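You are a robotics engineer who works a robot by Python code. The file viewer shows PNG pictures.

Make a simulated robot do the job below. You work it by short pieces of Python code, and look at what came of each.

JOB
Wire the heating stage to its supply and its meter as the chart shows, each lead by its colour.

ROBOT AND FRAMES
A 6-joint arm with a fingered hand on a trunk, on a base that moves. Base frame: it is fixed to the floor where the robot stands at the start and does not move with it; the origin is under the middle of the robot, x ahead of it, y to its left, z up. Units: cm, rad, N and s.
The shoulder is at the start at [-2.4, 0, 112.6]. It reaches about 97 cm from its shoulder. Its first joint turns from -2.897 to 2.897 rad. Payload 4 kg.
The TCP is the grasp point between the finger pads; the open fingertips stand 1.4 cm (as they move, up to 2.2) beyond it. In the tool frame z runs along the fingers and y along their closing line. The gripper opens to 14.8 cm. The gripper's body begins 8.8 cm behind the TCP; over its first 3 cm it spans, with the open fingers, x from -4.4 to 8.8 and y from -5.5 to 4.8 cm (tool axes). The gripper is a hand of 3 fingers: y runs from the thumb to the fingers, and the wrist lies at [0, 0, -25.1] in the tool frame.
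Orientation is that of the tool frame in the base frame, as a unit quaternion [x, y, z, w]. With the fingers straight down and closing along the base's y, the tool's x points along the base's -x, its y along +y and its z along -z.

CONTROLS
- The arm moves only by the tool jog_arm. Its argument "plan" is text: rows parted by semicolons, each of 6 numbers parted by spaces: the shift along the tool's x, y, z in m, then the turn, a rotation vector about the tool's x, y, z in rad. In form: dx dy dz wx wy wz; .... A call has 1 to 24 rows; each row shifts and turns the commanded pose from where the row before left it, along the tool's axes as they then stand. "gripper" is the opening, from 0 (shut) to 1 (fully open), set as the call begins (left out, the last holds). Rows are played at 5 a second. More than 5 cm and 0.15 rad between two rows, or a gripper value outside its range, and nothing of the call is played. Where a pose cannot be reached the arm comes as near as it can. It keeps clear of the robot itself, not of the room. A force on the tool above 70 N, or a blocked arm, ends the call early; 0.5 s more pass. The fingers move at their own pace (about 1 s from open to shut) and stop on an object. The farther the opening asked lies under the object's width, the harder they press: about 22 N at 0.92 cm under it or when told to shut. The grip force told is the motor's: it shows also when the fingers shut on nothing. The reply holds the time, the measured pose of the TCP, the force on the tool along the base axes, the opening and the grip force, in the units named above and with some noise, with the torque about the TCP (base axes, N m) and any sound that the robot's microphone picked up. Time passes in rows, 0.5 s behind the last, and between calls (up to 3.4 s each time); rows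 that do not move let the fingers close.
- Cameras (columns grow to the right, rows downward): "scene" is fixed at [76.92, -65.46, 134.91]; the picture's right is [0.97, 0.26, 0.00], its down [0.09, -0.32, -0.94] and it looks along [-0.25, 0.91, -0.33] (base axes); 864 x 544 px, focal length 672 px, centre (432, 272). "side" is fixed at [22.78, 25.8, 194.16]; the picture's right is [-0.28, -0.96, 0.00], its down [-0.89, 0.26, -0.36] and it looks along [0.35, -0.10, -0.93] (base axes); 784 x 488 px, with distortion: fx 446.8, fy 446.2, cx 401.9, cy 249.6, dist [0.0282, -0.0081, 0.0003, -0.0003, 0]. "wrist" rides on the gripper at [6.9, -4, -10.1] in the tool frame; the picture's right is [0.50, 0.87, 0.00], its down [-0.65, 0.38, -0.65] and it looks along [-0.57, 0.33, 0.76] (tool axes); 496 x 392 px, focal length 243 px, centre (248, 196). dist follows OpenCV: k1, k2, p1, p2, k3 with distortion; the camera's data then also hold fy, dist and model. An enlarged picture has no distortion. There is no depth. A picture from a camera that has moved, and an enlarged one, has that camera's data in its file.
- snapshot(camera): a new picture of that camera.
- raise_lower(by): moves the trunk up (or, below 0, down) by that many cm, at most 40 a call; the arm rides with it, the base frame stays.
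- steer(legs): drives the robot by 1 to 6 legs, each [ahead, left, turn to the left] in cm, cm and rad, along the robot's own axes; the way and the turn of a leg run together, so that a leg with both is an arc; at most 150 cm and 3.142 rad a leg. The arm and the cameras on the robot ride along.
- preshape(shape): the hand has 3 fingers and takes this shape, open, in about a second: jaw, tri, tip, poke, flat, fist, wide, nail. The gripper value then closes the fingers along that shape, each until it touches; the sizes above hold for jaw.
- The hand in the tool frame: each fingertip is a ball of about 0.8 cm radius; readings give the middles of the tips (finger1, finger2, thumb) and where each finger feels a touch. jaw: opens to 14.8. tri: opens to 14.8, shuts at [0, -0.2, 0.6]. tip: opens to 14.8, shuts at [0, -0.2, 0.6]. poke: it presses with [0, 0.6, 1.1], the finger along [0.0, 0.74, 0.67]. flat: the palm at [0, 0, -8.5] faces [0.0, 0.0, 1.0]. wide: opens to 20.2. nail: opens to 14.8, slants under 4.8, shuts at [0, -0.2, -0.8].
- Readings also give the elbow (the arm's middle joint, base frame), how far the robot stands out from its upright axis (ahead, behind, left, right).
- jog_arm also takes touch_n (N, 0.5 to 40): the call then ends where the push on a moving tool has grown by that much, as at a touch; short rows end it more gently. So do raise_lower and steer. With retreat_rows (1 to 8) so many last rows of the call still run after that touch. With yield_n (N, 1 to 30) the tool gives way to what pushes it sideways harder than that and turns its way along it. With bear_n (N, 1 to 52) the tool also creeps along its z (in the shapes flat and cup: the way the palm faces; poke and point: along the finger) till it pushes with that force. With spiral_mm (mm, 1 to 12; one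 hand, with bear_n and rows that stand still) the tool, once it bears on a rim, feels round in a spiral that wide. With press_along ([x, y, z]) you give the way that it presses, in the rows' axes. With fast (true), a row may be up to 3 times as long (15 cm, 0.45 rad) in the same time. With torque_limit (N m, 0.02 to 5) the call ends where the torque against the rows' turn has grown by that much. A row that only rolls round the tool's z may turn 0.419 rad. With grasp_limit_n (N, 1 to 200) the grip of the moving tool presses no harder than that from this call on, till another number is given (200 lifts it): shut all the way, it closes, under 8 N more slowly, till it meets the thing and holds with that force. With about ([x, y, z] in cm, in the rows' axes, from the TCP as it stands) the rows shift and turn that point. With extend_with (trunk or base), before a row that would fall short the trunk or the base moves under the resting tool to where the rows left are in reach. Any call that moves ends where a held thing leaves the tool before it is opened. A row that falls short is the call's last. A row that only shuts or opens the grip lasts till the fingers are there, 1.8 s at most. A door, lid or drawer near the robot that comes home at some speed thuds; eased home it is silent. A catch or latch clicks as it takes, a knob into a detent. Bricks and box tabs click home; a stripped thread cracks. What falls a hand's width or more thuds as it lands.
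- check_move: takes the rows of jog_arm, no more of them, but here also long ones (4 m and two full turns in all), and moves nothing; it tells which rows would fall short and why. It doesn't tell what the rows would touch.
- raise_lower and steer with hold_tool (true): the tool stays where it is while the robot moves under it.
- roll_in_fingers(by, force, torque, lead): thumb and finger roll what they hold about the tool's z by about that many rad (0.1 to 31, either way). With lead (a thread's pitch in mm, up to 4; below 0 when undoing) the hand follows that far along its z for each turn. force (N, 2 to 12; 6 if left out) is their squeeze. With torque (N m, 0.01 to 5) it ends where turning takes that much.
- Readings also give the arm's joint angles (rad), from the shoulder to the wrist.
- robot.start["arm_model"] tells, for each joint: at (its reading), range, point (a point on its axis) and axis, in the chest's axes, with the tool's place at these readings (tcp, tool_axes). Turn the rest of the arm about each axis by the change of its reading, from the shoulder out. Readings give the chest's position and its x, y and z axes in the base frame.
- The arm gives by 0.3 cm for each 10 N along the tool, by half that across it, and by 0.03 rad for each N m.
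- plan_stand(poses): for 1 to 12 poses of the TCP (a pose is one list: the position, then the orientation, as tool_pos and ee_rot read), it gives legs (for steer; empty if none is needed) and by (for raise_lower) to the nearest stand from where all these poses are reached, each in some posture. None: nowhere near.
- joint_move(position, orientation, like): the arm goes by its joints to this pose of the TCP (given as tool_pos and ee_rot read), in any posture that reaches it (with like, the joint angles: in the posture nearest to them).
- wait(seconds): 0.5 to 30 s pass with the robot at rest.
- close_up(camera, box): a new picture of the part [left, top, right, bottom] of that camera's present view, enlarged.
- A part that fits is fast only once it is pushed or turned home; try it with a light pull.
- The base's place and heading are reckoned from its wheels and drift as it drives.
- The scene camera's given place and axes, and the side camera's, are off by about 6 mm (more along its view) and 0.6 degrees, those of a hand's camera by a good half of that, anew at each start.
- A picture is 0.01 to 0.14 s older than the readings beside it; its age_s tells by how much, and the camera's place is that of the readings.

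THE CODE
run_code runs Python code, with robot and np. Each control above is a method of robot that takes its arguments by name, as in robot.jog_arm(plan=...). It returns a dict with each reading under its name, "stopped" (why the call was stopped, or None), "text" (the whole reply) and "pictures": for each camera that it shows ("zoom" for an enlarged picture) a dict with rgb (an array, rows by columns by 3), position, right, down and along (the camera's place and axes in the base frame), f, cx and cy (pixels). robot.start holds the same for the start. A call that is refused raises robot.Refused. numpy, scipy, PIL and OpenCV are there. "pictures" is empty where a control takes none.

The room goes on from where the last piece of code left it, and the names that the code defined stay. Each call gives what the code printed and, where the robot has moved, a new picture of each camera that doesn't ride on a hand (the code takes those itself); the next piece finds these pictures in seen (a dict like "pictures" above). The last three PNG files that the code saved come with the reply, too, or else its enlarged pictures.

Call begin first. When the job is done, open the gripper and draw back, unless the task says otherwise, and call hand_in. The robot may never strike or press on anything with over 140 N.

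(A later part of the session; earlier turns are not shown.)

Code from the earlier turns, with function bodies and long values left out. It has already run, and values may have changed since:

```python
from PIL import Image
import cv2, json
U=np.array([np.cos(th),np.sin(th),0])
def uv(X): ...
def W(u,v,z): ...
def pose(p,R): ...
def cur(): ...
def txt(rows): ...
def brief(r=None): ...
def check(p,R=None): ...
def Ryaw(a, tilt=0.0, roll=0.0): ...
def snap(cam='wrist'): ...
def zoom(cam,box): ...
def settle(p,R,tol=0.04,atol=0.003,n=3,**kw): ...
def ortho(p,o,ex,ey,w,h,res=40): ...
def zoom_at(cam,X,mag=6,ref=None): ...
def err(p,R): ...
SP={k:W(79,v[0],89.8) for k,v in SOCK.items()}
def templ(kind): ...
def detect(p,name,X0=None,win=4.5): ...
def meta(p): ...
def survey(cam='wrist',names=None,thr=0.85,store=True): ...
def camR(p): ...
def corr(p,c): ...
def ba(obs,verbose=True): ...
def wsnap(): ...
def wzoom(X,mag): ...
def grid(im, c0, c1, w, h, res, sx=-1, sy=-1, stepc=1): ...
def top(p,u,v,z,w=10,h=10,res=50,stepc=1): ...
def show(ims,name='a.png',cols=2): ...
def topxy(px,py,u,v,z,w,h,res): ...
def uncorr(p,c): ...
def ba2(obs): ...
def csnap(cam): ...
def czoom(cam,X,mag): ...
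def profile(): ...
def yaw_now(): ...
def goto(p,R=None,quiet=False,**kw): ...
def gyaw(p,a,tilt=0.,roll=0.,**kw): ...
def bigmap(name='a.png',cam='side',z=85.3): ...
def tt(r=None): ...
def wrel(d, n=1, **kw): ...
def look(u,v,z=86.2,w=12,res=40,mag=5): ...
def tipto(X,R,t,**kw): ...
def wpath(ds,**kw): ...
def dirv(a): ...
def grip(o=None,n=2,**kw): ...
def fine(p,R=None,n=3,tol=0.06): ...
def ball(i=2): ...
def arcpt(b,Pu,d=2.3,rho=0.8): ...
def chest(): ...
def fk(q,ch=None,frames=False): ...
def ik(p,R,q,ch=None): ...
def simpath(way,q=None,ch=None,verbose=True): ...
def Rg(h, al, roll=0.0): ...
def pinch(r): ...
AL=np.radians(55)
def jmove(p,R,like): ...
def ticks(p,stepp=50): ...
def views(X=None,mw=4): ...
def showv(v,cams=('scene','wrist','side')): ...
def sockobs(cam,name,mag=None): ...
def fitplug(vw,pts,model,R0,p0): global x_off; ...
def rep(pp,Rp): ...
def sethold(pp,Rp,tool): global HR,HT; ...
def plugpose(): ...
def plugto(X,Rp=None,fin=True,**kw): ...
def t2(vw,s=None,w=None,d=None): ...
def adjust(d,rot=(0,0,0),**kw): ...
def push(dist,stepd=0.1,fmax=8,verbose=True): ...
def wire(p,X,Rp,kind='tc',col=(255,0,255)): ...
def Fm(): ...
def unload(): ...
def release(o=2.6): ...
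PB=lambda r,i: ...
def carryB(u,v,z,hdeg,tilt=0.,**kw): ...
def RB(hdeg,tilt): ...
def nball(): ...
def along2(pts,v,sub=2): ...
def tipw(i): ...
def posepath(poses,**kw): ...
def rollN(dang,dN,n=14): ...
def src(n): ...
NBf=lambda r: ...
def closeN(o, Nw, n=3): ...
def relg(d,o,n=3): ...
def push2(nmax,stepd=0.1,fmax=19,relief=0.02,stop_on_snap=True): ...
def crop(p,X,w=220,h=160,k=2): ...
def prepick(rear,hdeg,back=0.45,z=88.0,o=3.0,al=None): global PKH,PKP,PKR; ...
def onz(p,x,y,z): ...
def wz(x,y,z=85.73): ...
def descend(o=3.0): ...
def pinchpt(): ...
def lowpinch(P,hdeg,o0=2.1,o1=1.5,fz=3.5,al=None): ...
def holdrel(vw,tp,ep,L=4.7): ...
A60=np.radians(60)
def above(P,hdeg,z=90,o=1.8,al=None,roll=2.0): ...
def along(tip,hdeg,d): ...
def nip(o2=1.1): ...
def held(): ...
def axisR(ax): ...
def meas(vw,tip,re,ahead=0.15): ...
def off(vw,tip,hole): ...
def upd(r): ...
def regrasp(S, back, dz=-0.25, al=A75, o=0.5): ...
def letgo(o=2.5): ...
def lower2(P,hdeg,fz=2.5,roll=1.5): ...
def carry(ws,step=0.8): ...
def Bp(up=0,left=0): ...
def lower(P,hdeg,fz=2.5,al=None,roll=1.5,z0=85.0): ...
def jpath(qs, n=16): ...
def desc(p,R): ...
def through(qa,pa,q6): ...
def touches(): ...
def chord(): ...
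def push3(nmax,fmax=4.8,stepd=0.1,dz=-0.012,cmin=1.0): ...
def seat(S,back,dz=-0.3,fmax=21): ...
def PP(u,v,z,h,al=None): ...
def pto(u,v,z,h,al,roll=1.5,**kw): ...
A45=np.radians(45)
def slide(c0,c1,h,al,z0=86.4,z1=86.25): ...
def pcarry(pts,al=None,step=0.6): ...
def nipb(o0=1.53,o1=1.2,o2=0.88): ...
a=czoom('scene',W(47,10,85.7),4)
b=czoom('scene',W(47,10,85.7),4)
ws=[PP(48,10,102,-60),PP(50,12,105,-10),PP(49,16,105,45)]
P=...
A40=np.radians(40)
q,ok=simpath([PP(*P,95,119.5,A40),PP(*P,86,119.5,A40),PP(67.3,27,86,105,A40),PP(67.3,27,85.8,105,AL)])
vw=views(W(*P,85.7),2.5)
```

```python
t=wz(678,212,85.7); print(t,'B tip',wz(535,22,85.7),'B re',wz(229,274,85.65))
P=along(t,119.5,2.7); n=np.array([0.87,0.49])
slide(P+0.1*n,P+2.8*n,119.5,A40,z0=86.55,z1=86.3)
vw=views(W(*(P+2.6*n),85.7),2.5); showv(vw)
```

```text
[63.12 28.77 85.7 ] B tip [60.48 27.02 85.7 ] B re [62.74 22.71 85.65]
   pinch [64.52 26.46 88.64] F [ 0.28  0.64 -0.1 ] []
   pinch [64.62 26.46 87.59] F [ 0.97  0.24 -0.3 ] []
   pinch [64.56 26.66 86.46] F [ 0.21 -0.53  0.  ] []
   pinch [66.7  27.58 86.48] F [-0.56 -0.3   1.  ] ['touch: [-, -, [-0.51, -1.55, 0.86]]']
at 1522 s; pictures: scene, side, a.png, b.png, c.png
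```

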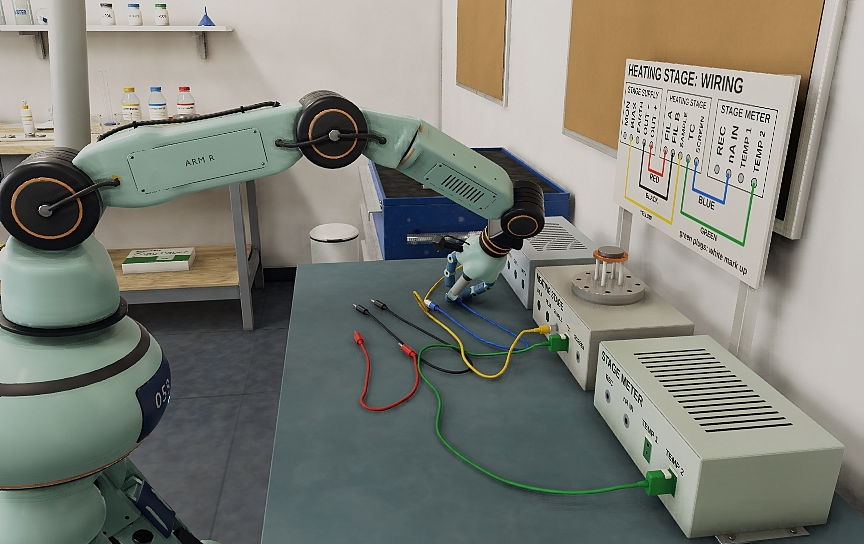

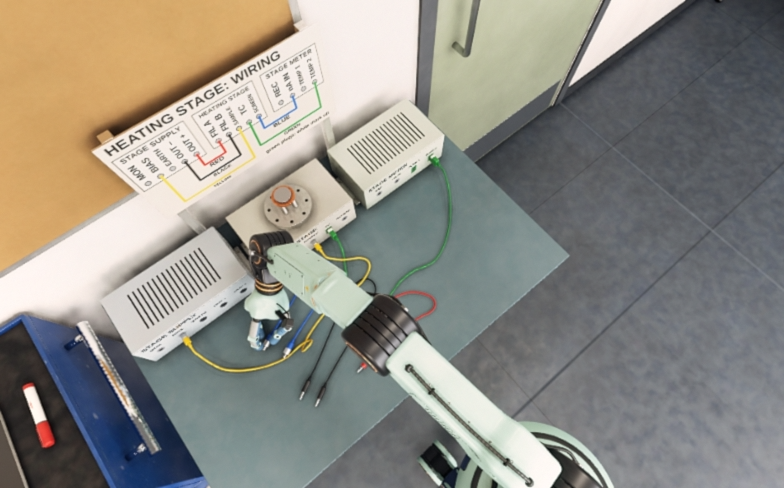

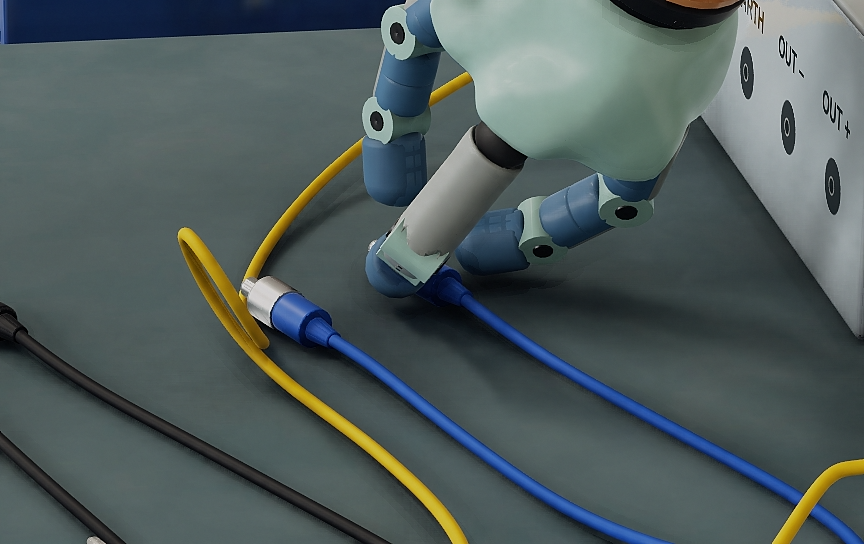

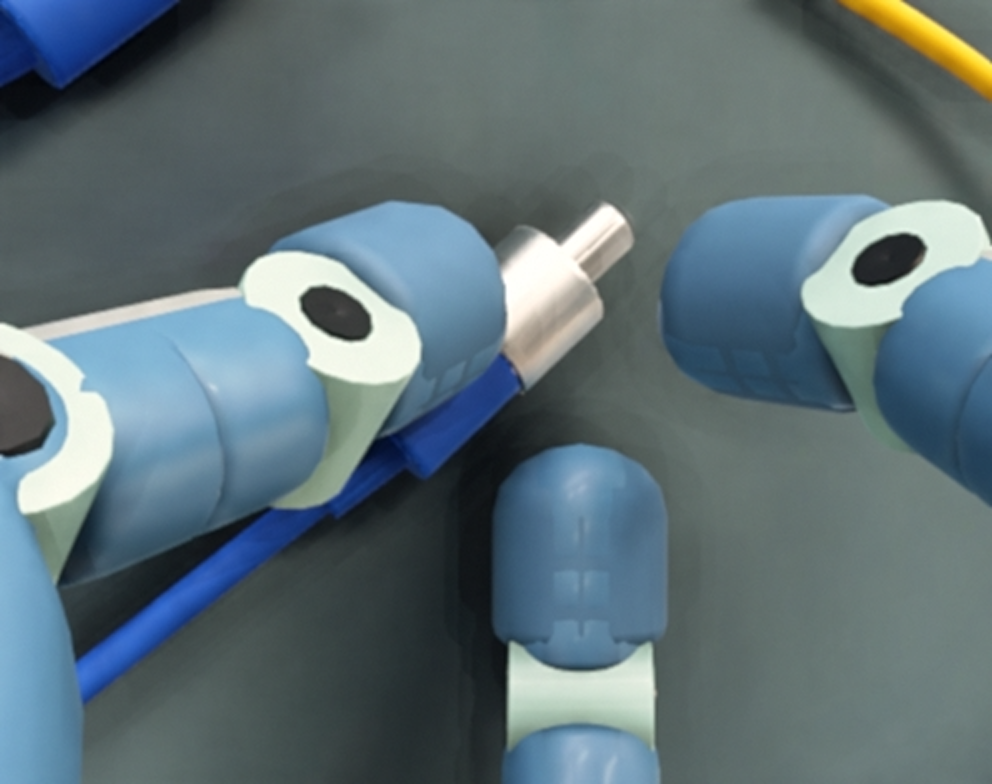

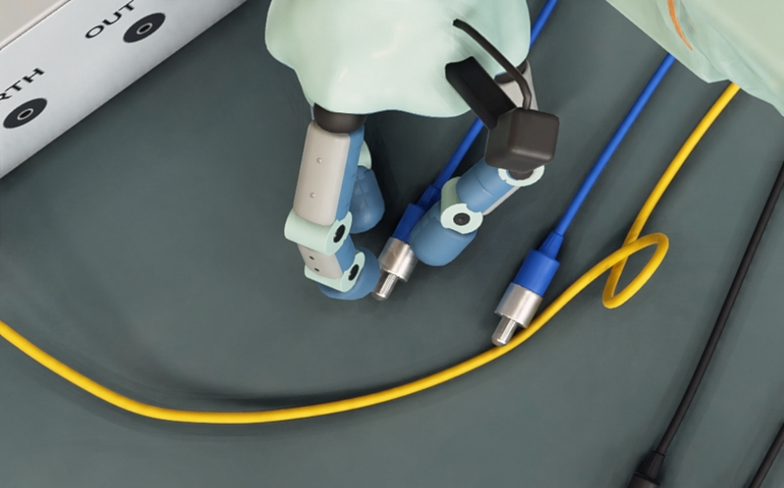

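```python
t=wz(618,218,85.72); r_=wz(325,503,85.65); print(t,r_,onz(vw['side'],381,298,85.72),onz(vw['side'],433,189,85.65))
hd=np.degrees(np.arctan2(*(t-r_)[[1,0]])); print(hd)
P=along(t,hd,3.15); print(P)
pto(*P,86.6,109,A45,step=0.2,astep=0.03,touch_n=4)
lower2(P,109)
relg((0,0,-0.1),1.75,2)
relg((0,0,-0.06),1.42,2); print(chord())
wrel((0,0,0.5),4); grip(1.1,3); tt(); print(chord(),held())
wrel((0,0,1.5),5); tt(); print(chord(),held())
vw=views(None,2.5); showv(vw)
```

```text
[65.06 29.61 85.72] [67.38 25.44 85.65] [65.16 29.23 85.72] [67.54 25.23 85.65]
119.12182515661198
[66.59 26.86]
   pinch [66.79 26.81 86.58] F [ 0.56 -0.46 -0.1 ] []
uvz [66.61 27.03 86.85] F [-0.69  0.31  4.88] | wrist_torque: [0.0, 0.02, 0.02] | opening: 2.03 | finger_force: 0.0 | fingertips: [[1.47, 0.92, 0.57], [-1.42, 0.88, 0.61], [-0.05, -1.89, 0.65]] | touch: [-, [-2.24, 0.75, 1.13], [-0.49, -1.84, 1.49]]
down [array([66.22, 28.44, 87.94]), array([67.97, 27.54, 85.82]), array([65.07, 26.47, 85.7 ])]
uvz [66.69 27.05 86.6 ] F [1.06 0.2  3.2 ] | wrist_torque: [0.05, -0.01, 0.01] | opening: 2.0 | finger_force: 5.8 | fingertips: [[1.05, 0.56, 0.37], [-1.24, 0.79, 0.36], [-0.03, -1.51, 0.36]] | touch: [-, [-1.17, 0.34, 0.52], [-0.44, -1.34, 0.94]]
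    [array([66.35, 27.98, 87.36]), array([67.93, 27.38, 85.81]), array([65.49, 26.49, 85.78])]
uvz [66.67 27.01 86.6 ] F [-0.83 -0.41  3.6 ] | wrist_torque: [-0.02, 0.01, 0.02] | opening: 1.6 | finger_force: 5.9 | fingertips: [[0.62, 0.31, 0.25], [-0.99, 0.72, 0.39], [0.02, -1.41, 0.51]] | touch: [[0.42, 0.11, 1.05], [-0.85, 0.19, 0.44], [-0.35, -1.15, 0.76]]
    [array([66.44, 27.57, 87.03]), array([67.7 , 27.4 , 85.94]), array([65.47, 26.63, 85.77])]
1.4656056768449006
uvz [66.72 27.09 87.03] F [ 0.1   0.   -0.06] | wrist_torque: [0.01, -0.05, 0.0] | opening: 1.37 | finger_force: 3.6 | fingertips: [[0.61, 0.32, 0.19], [-1.11, 0.73, 0.6], [-0.1, -1.51, 0.61]] | touch: [-, [-0.92, 0.09, 0.6], [-0.38, -0.98, 0.7]]
1.2027052839328511 True
uvz [66.52 27.24 88.63] F [-0.22  0.75 -0.6 ] | wrist_torque: [-0.01, 0.01, 0.04] | opening: 1.39 | finger_force: 2.9 | fingertips: [[0.85, 0.39, 0.34], [-1.19, 0.71, 0.53], [-0.04, -1.49, 0.52]] | touch: [-, [-1.01, 0.03, 0.57], [-0.42, -1.02, 0.64]]
1.2064410470470572 True
at 1537 s; pictures: scene, side, a.png, b.png, c.png
```

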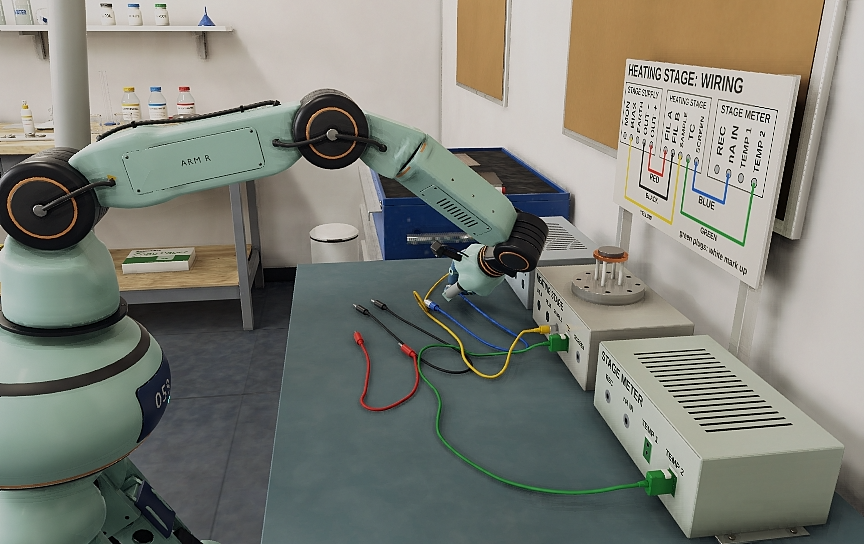

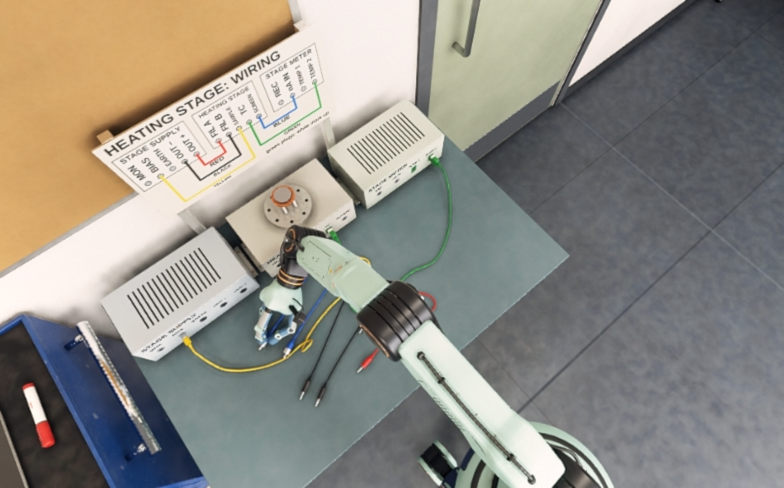

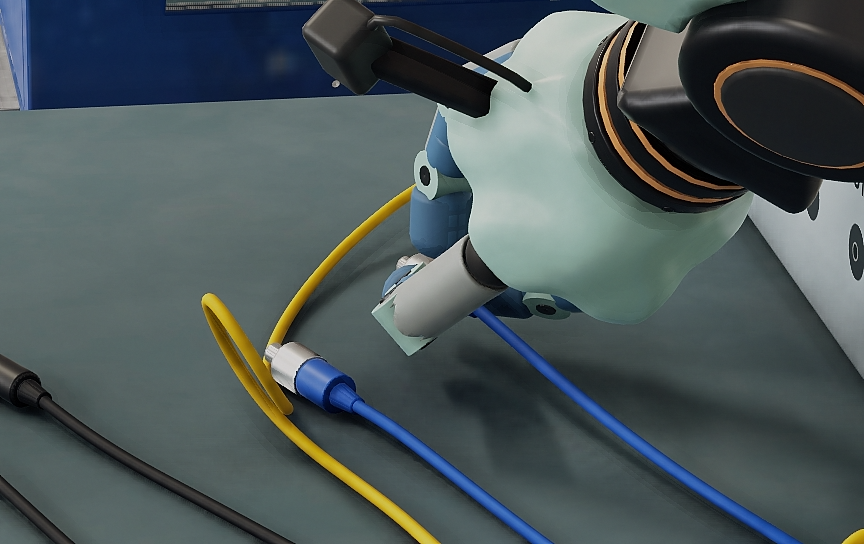

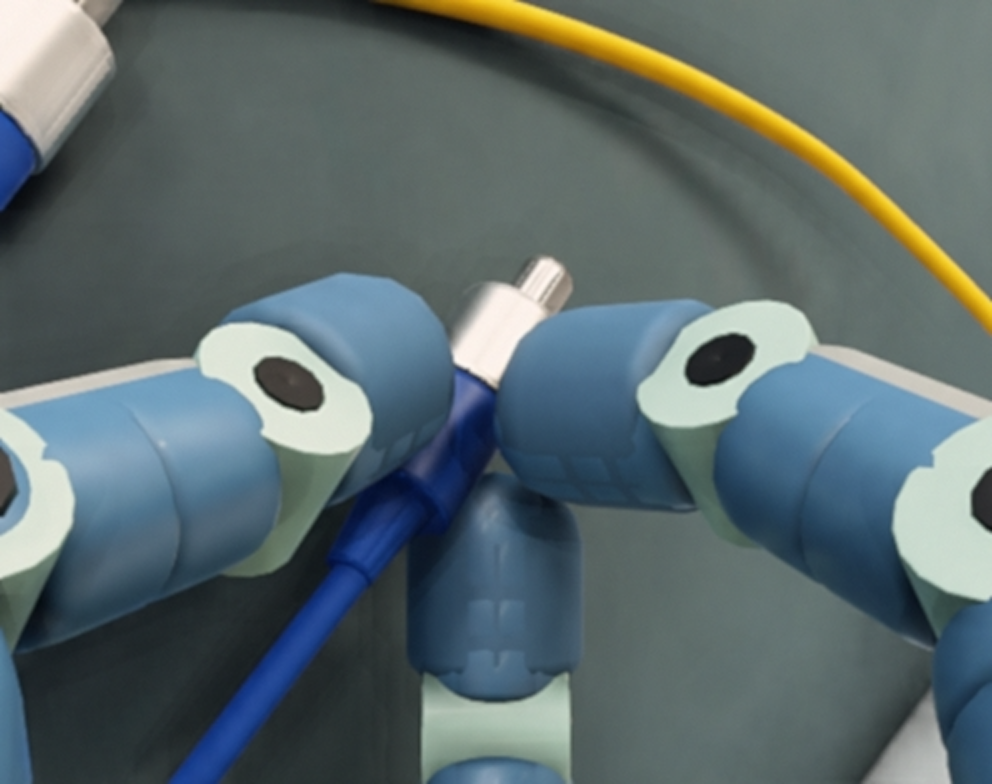

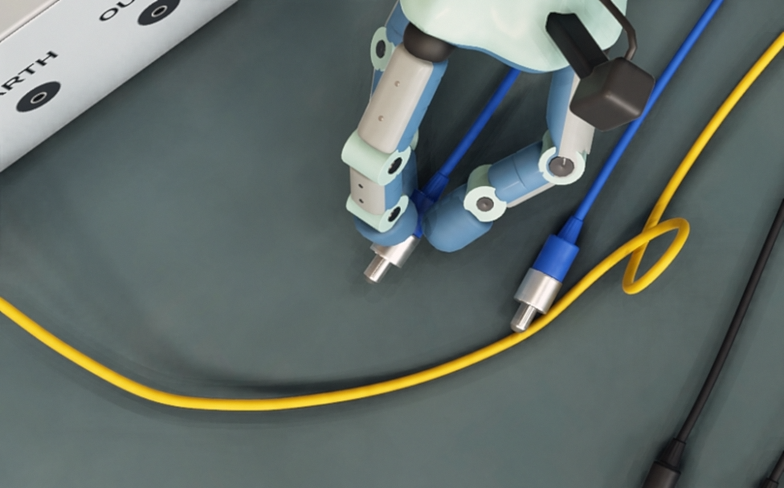

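```python
pts=[(67,33,91.5,100),(70,30,93.5,70),(72,21,94.3,35),(72.5,10,94.5,5)]
pts2=[(72.5,0,94.5,-15),(72,-12,93,-25),(71.5,-22,91,-10),(71.5,-23.2,89.6,0)]
q,ok=simpath([PP(*p,al=A60) for p in pts+pts2])
ok=ok and pcarry(pts,al=A60,step=0.8)
bigmap('a.png')
```

```text
[67.01 32.92 92.53] q [-0.14  1.02  1.17 -2.01 -1.25  1.94] maxstep 0.07 min|q6| 1.25 
[69.97 29.93 94.53] q [-0.12  0.8   1.6  -1.54 -0.87  1.78] maxstep 0.10 min|q6| 0.87 
[71.94 20.96 95.33] q [-0.12  0.65  1.93 -0.7  -0.68  1.35] maxstep 0.14 min|q6| 0.68 
[72.42  9.99 95.53] q [-0.12  0.6   2.05  0.05 -0.69  1.01] maxstep 0.13 min|q6| 0.68 
[72.43  0.02 95.53] q [-0.06  0.61  2.04  0.44 -0.7   0.86] maxstep 0.10 min|q6| 0.69 
[ 71.93 -11.97  94.03] q [ 0.12  0.66  1.99  0.41 -0.7   0.9 ] maxstep 0.03 min|q6| 0.70 
[ 71.42 -21.99  92.03] q [ 0.45  0.75  1.89 -0.43 -0.7   1.29] maxstep 0.17 min|q6| 0.69 
[ 71.42 -23.2   90.63] q [ 0.54  0.82  1.8  -0.78 -0.75  1.44] maxstep 0.18 min|q6| 0.72 
uvz [67.14 32.83 92.46] F [-0.18  0.08  0.4 ] | wrist_torque: [-0.03, 0.02, -0.01] | opening: 1.37 | finger_force: 3.1 | fingertips: [[0.85, 0.39, 0.34], [-1.2, 0.69, 0.61], [0.01, -1.43, 0.66]] | touch: [-, [-0.99, 0.15, 0.7], [-0.32, -1.04, 0.71]]
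uvz [70.12 29.96 94.37] F [-0.8   0.67  0.1 ] | wrist_torque: [0.0, 0.02, 0.02] | opening: 1.42 | finger_force: 4.1 | fingertips: [[0.66, 0.37, 0.25], [-1.11, 0.73, 0.52], [-0.05, -1.46, 0.46]] | touch: [-, [-1.06, 0.08, 0.57], [-0.36, -0.98, 0.67]]
uvz [72.06 20.7  95.05] F [-0.37 -0.6  -0.6 ] | wrist_torque: [-0.01, 0.01, -0.01] | opening: 1.42 | finger_force: 3.9 | fingertips: [[0.77, 0.39, 0.28], [-1.11, 0.73, 0.52], [-0.05, -1.46, 0.46]] | touch: [-, [-1.0, 0.08, 0.67], [-0.36, -0.98, 0.6]]
uvz [72.41  9.89 95.44] F [ 0.08  0.95 -0.1 ] | wrist_torque: [0.01, 0.01, 0.03] | opening: 1.43 | finger_force: 3.4 | fingertips: [[0.77, 0.39, 0.28], [-1.15, 0.68, 0.49], [0.01, -1.39, 0.51]] | touch: [-, [-1.05, 0.11, 0.58], [-0.41, -1.05, 0.59]]
at 1549 s; pictures: scene, side, a.png
```

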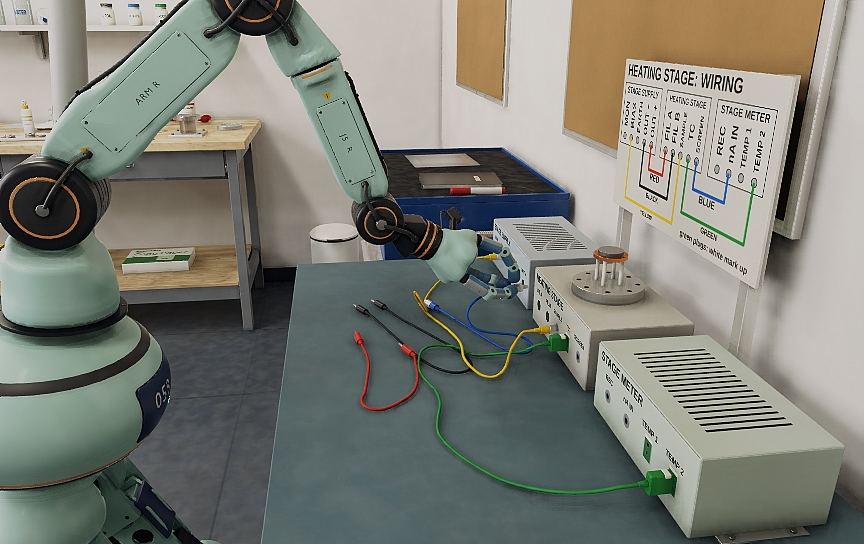

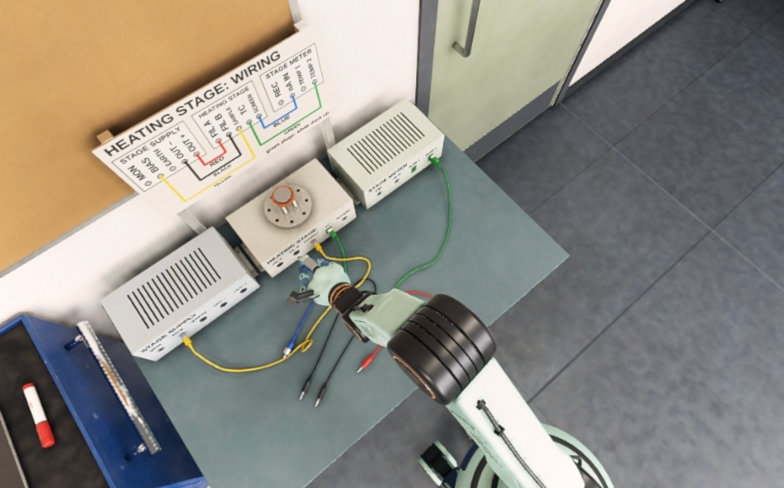

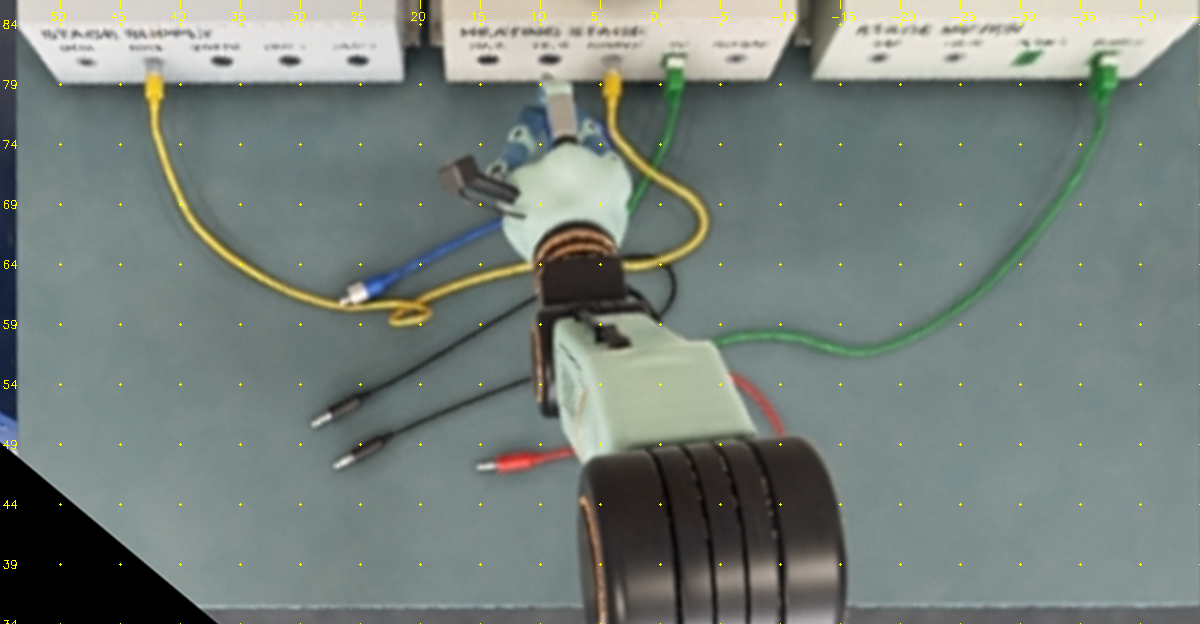

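```python
ims=[]
for p in [(72.5,0,94.5,-15),(72.5,-9,94.3,-25)]:
    ok=pcarry([p],al=A60,step=0.7)
    ims.append(czoom('scene',W(68,4,88),3.2))
    if not ok: break
show(ims,'a.png',cols=1)
```

```text
uvz [72.3   0.18 95.67] F [0.25 0.33 0.1 ] | wrist_torque: [0.03, -0.01, 0.0] | opening: 1.43 | finger_force: 4.0 | fingertips: [[0.77, 0.39, 0.28], [-1.15, 0.68, 0.49], [0.01, -1.39, 0.51]] | touch: [-, [-1.12, 0.12, 0.58], [-0.43, -1.05, 0.66]]
uvz [72.33 -8.97 94.9 ] F [0.62 0.93 0.1 ] | wrist_torque: [-0.02, -0.02, -0.01] | opening: 1.35 | finger_force: 2.9 | fingertips: [[0.77, 0.39, 0.28], [-1.15, 0.68, 0.49], [0.01, -1.39, 0.51]] | touch: [-, [-0.94, -0.02, 0.65], [-0.51, -0.96, 0.68]]
at 1555 s; pictures: scene, side, a.png
```

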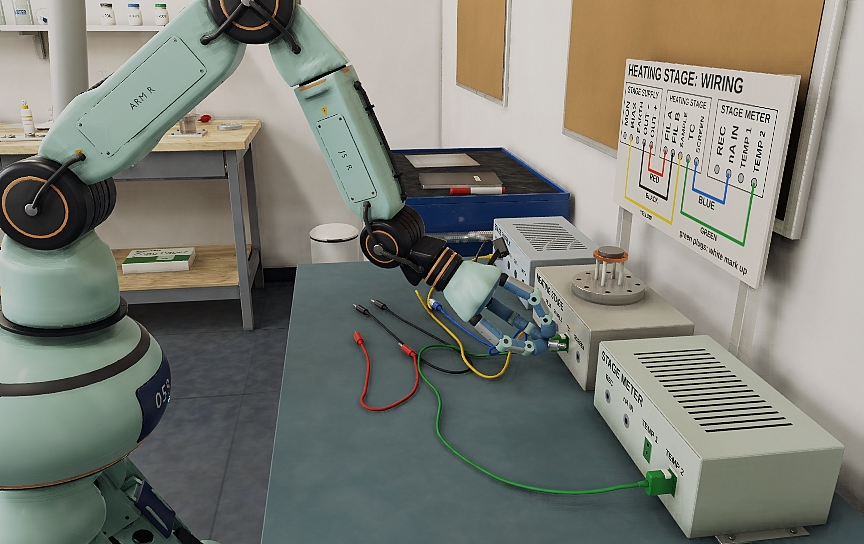

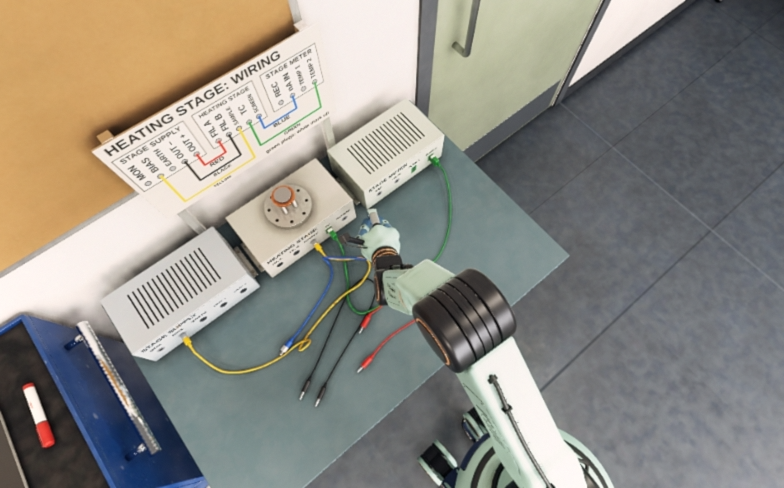

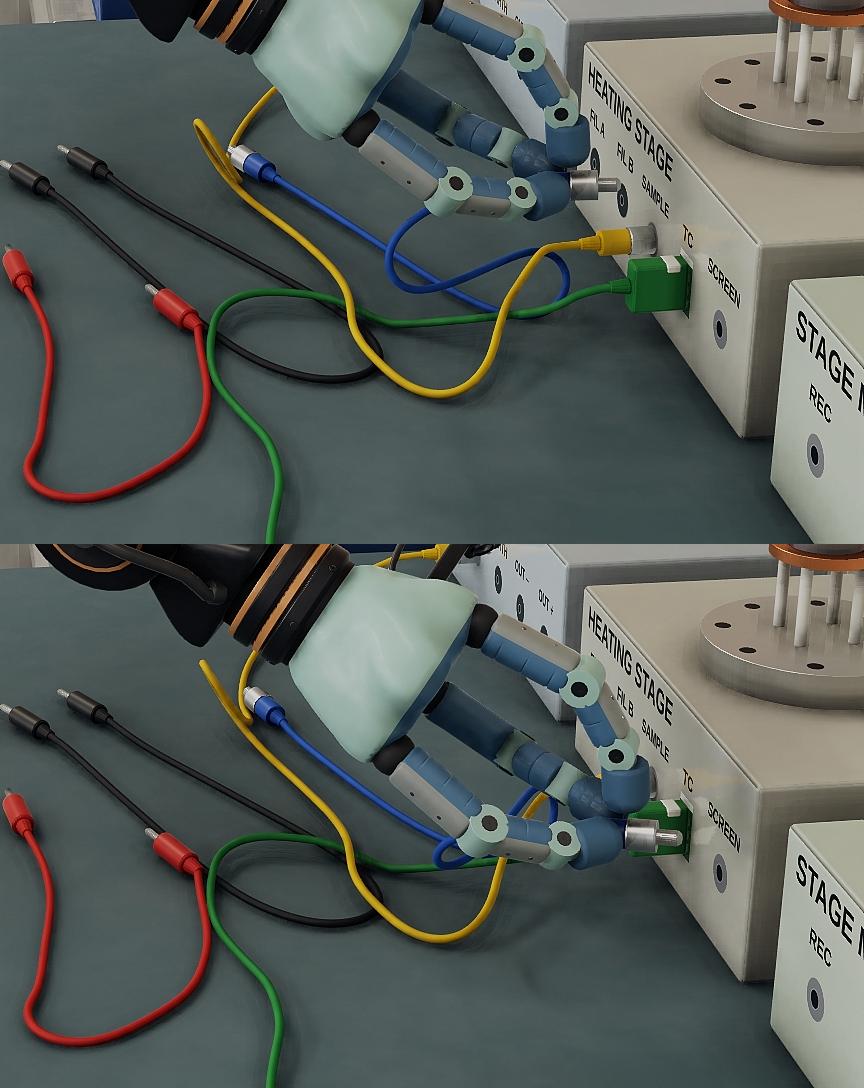

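```python
show([czoom('side',W(71,3,87),6),czoom('scene',W(71,3,87),6)],'a.png',cols=1)
Image.fromarray(cv2.resize(np.asarray(csnap('wrist')['rgb']).astype(np.uint8),None,fx=2,fy=2)).save('b.png')
```

```text
at 1555 s; pictures: a.png, b.png
```

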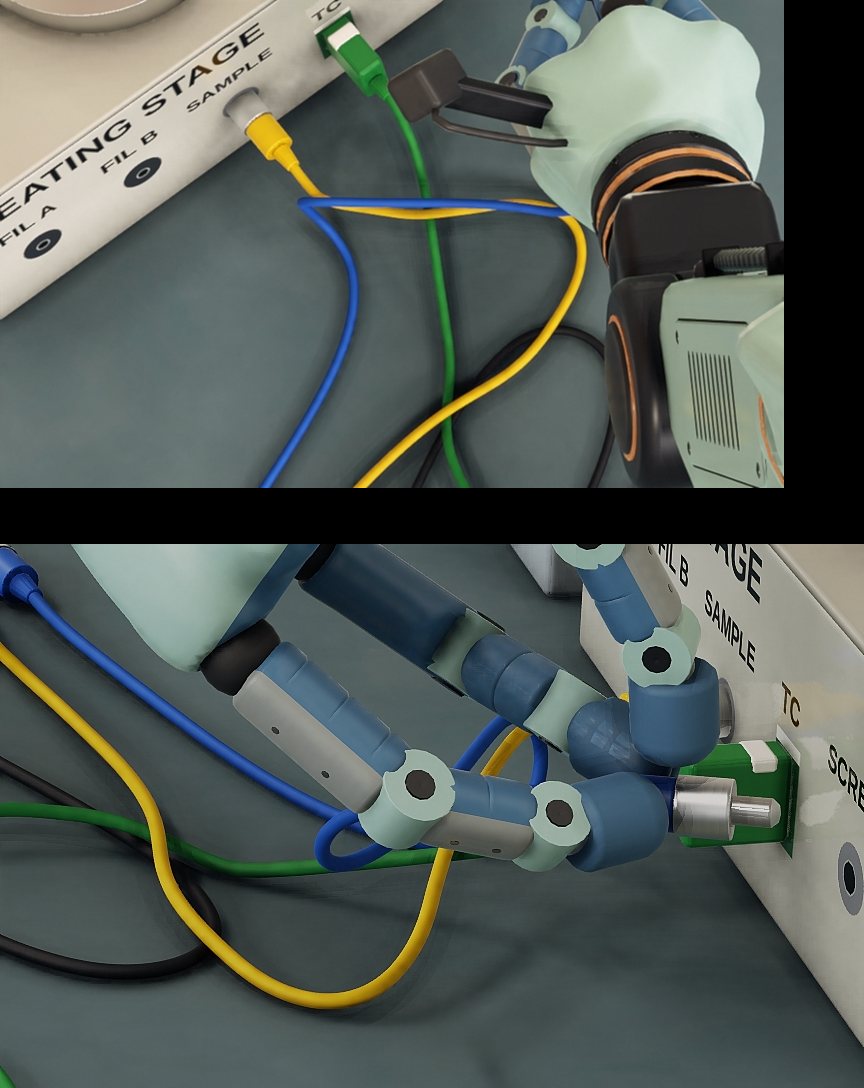

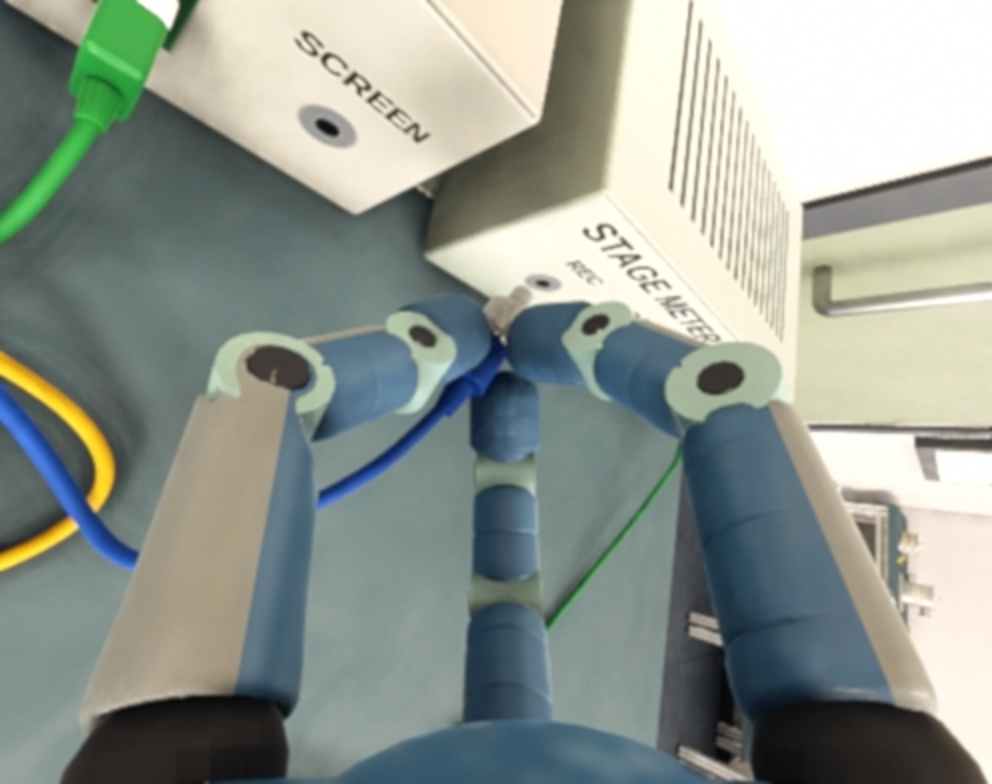

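```python
ok=pcarry([(72,-16,93,-25),(71.5,-22,91,-12),(71.5,-23.2,89.4,0)],al=A60,step=0.6)
vw=views(); showv(vw)
```

```text
uvz [ 71.99 -15.97  93.9 ] F [ 0.06 -1.12 -0.3 ] | wrist_torque: [0.0, -0.03, 0.02] | opening: 1.41 | finger_force: 3.4 | fingertips: [[0.77, 0.39, 0.28], [-1.11, 0.61, 0.54], [0.01, -1.39, 0.51]] | touch: [-, [-0.95, 0.07, 0.55], [-0.53, -1.02, 0.58]]
uvz [ 71.22 -22.08  91.78] F [1.12 0.06 0.  ] | wrist_torque: [0.0, 0.01, -0.01] | opening: 1.41 | finger_force: 3.8 | fingertips: [[0.77, 0.39, 0.28], [-1.11, 0.61, 0.54], [0.01, -1.39, 0.51]] | touch: [-, [-0.94, 0.03, 0.55], [-0.46, -0.93, 0.61]]
uvz [ 71.41 -23.25  90.28] F [-0.5   0.11  0.1 ] | wrist_torque: [-0.01, 0.01, 0.0] | opening: 1.34 | finger_force: 2.9 | fingertips: [[0.77, 0.39, 0.28], [-1.16, 0.73, 0.5], [-0.01, -1.26, 0.48]] | touch: [-, [-0.95, 0.17, 0.74], [-0.54, -0.9, 0.7]]
at 1562 s; pictures: scene, side, a.png, b.png, c.png
```

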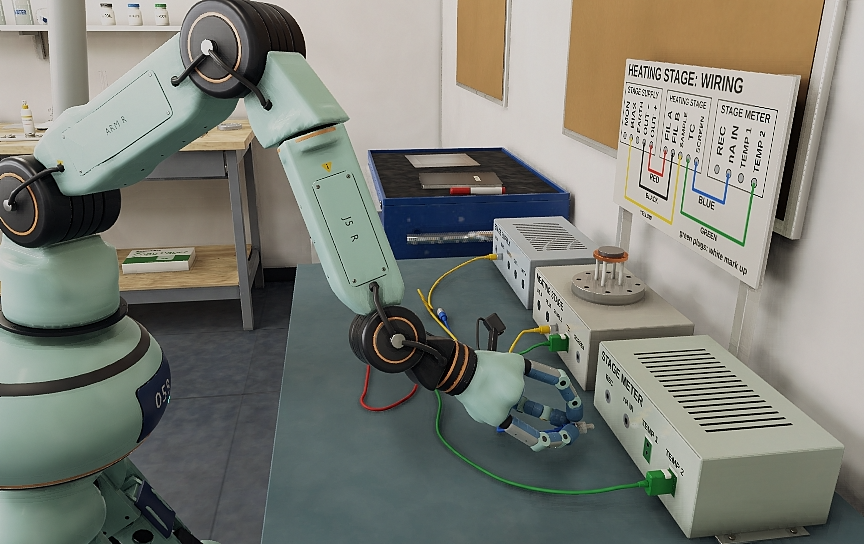

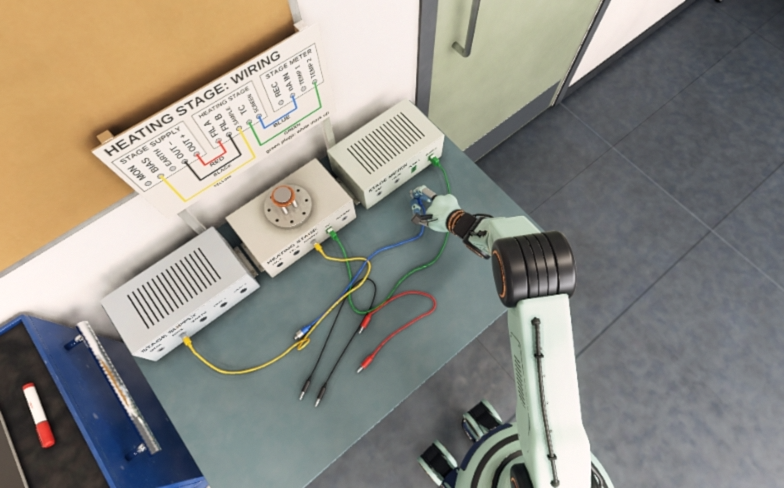

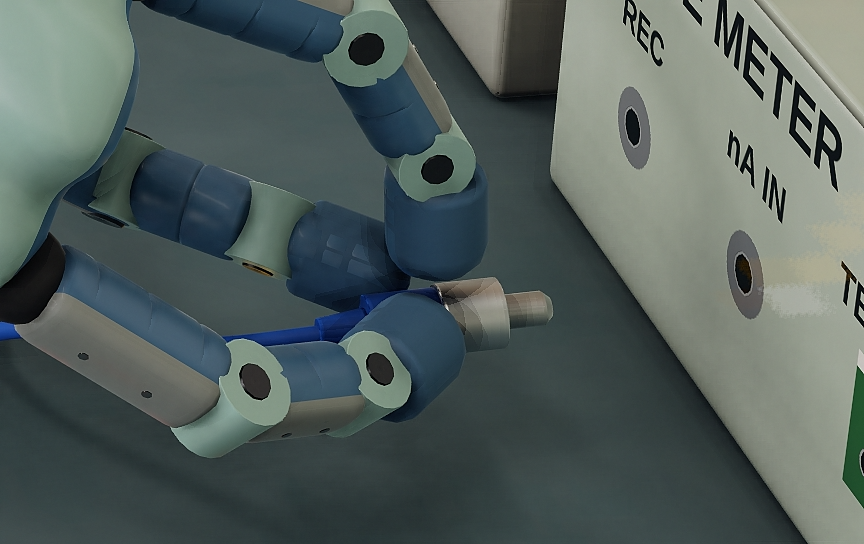

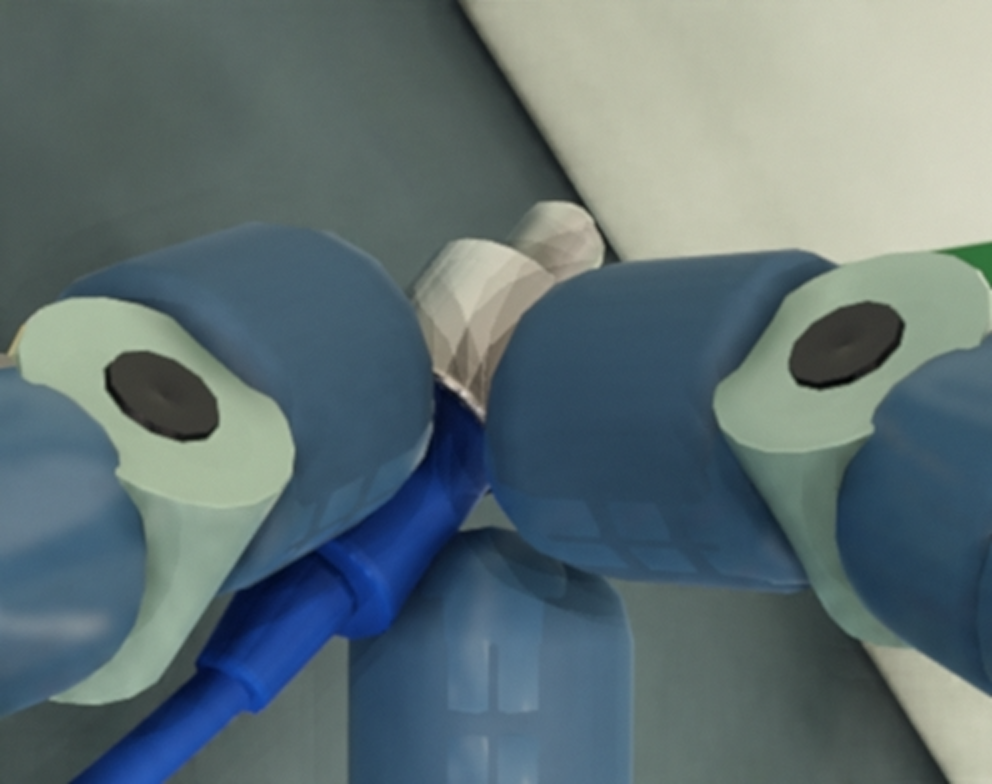

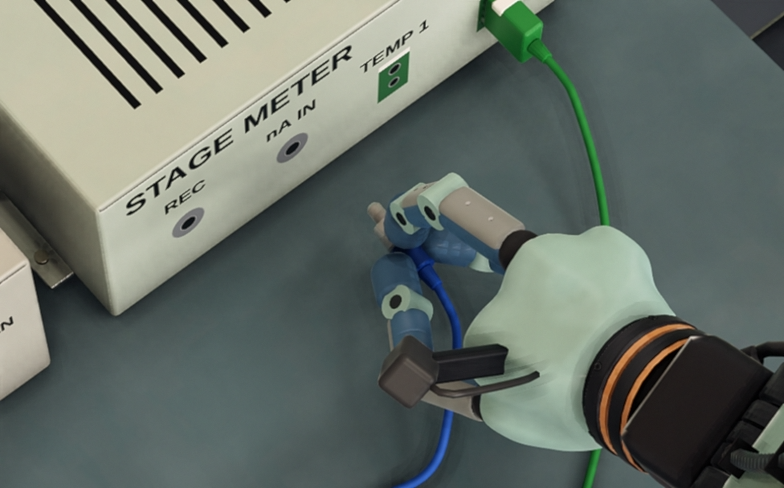

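```python
S=SP['nA']
print('fixed only',t2(vw,s=(551,305),d=(373,206)),uv(t2(vw,s=(551,305),d=(373,206))[0]),uv(t2(vw,s=(317,331),d=(435,284))[0]))
meas(vw,dict(s=(551,305),w=(572,232),d=(373,206)),dict(s=(317,331),w=(229,683),d=(435,284)))
plugto(S-2.5*U,Bp(-1),fin=False,step=0.4,astep=0.04,quiet=True,touch_n=4); tt(); print(desc(*cur()))
grip(0.78,3); tt(); print(chord())
vw=views(S-2.5*U); showv(vw)
```

```text
fixed only (array([78.39,  7.53, 89.02]), [0.07, 0.07]) [ 74.99 -24.04  89.02] [ 70.24 -23.73  88.72]
tip [ 75.07 -23.85  88.83] [0.1, 0.23, 0.24] re [ 70.27 -23.58  88.54] [0.05, 0.21, 0.22] L 4.82
tip [ 75.22 -23.86  88.84] rot(u,v,z) deg [ 0.   -3.52 -3.22]
uvz [ 73.59 -22.87  90.55] F [-0.21 -0.24 -1.1 ] | wrist_torque: [0.01, -0.02, 0.04] | opening: 1.34 | finger_force: 2.4 | fingertips: [[0.77, 0.39, 0.28], [-1.16, 0.73, 0.5], [-0.01, -1.26, 0.48]] | touch: [-, [-1.01, 0.08, 0.74], [-0.5, -0.87, 0.67]]
(array([ 73.59, -22.87,  90.55]), 4, 56)
   !!! stopped in row 3: the held thing left the tool; the commanded pose is now the measured one
uvz [ 73.58 -22.89  90.55] F [ 0.28 -0.03 -0.08] | wrist_torque: [0.0, -0.01, 0.01] | opening: 0.94 | finger_force: 5.4 | fingertips: [[0.72, 0.41, 0.36], [-0.66, 0.44, 0.32], [-0.03, -0.9, 0.4]] | stopped in row 3: the held thing left the tool; the commanded pose is now the measured one
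0.0
at 1565 s; pictures: scene, side, a.png, b.png, c.png
```

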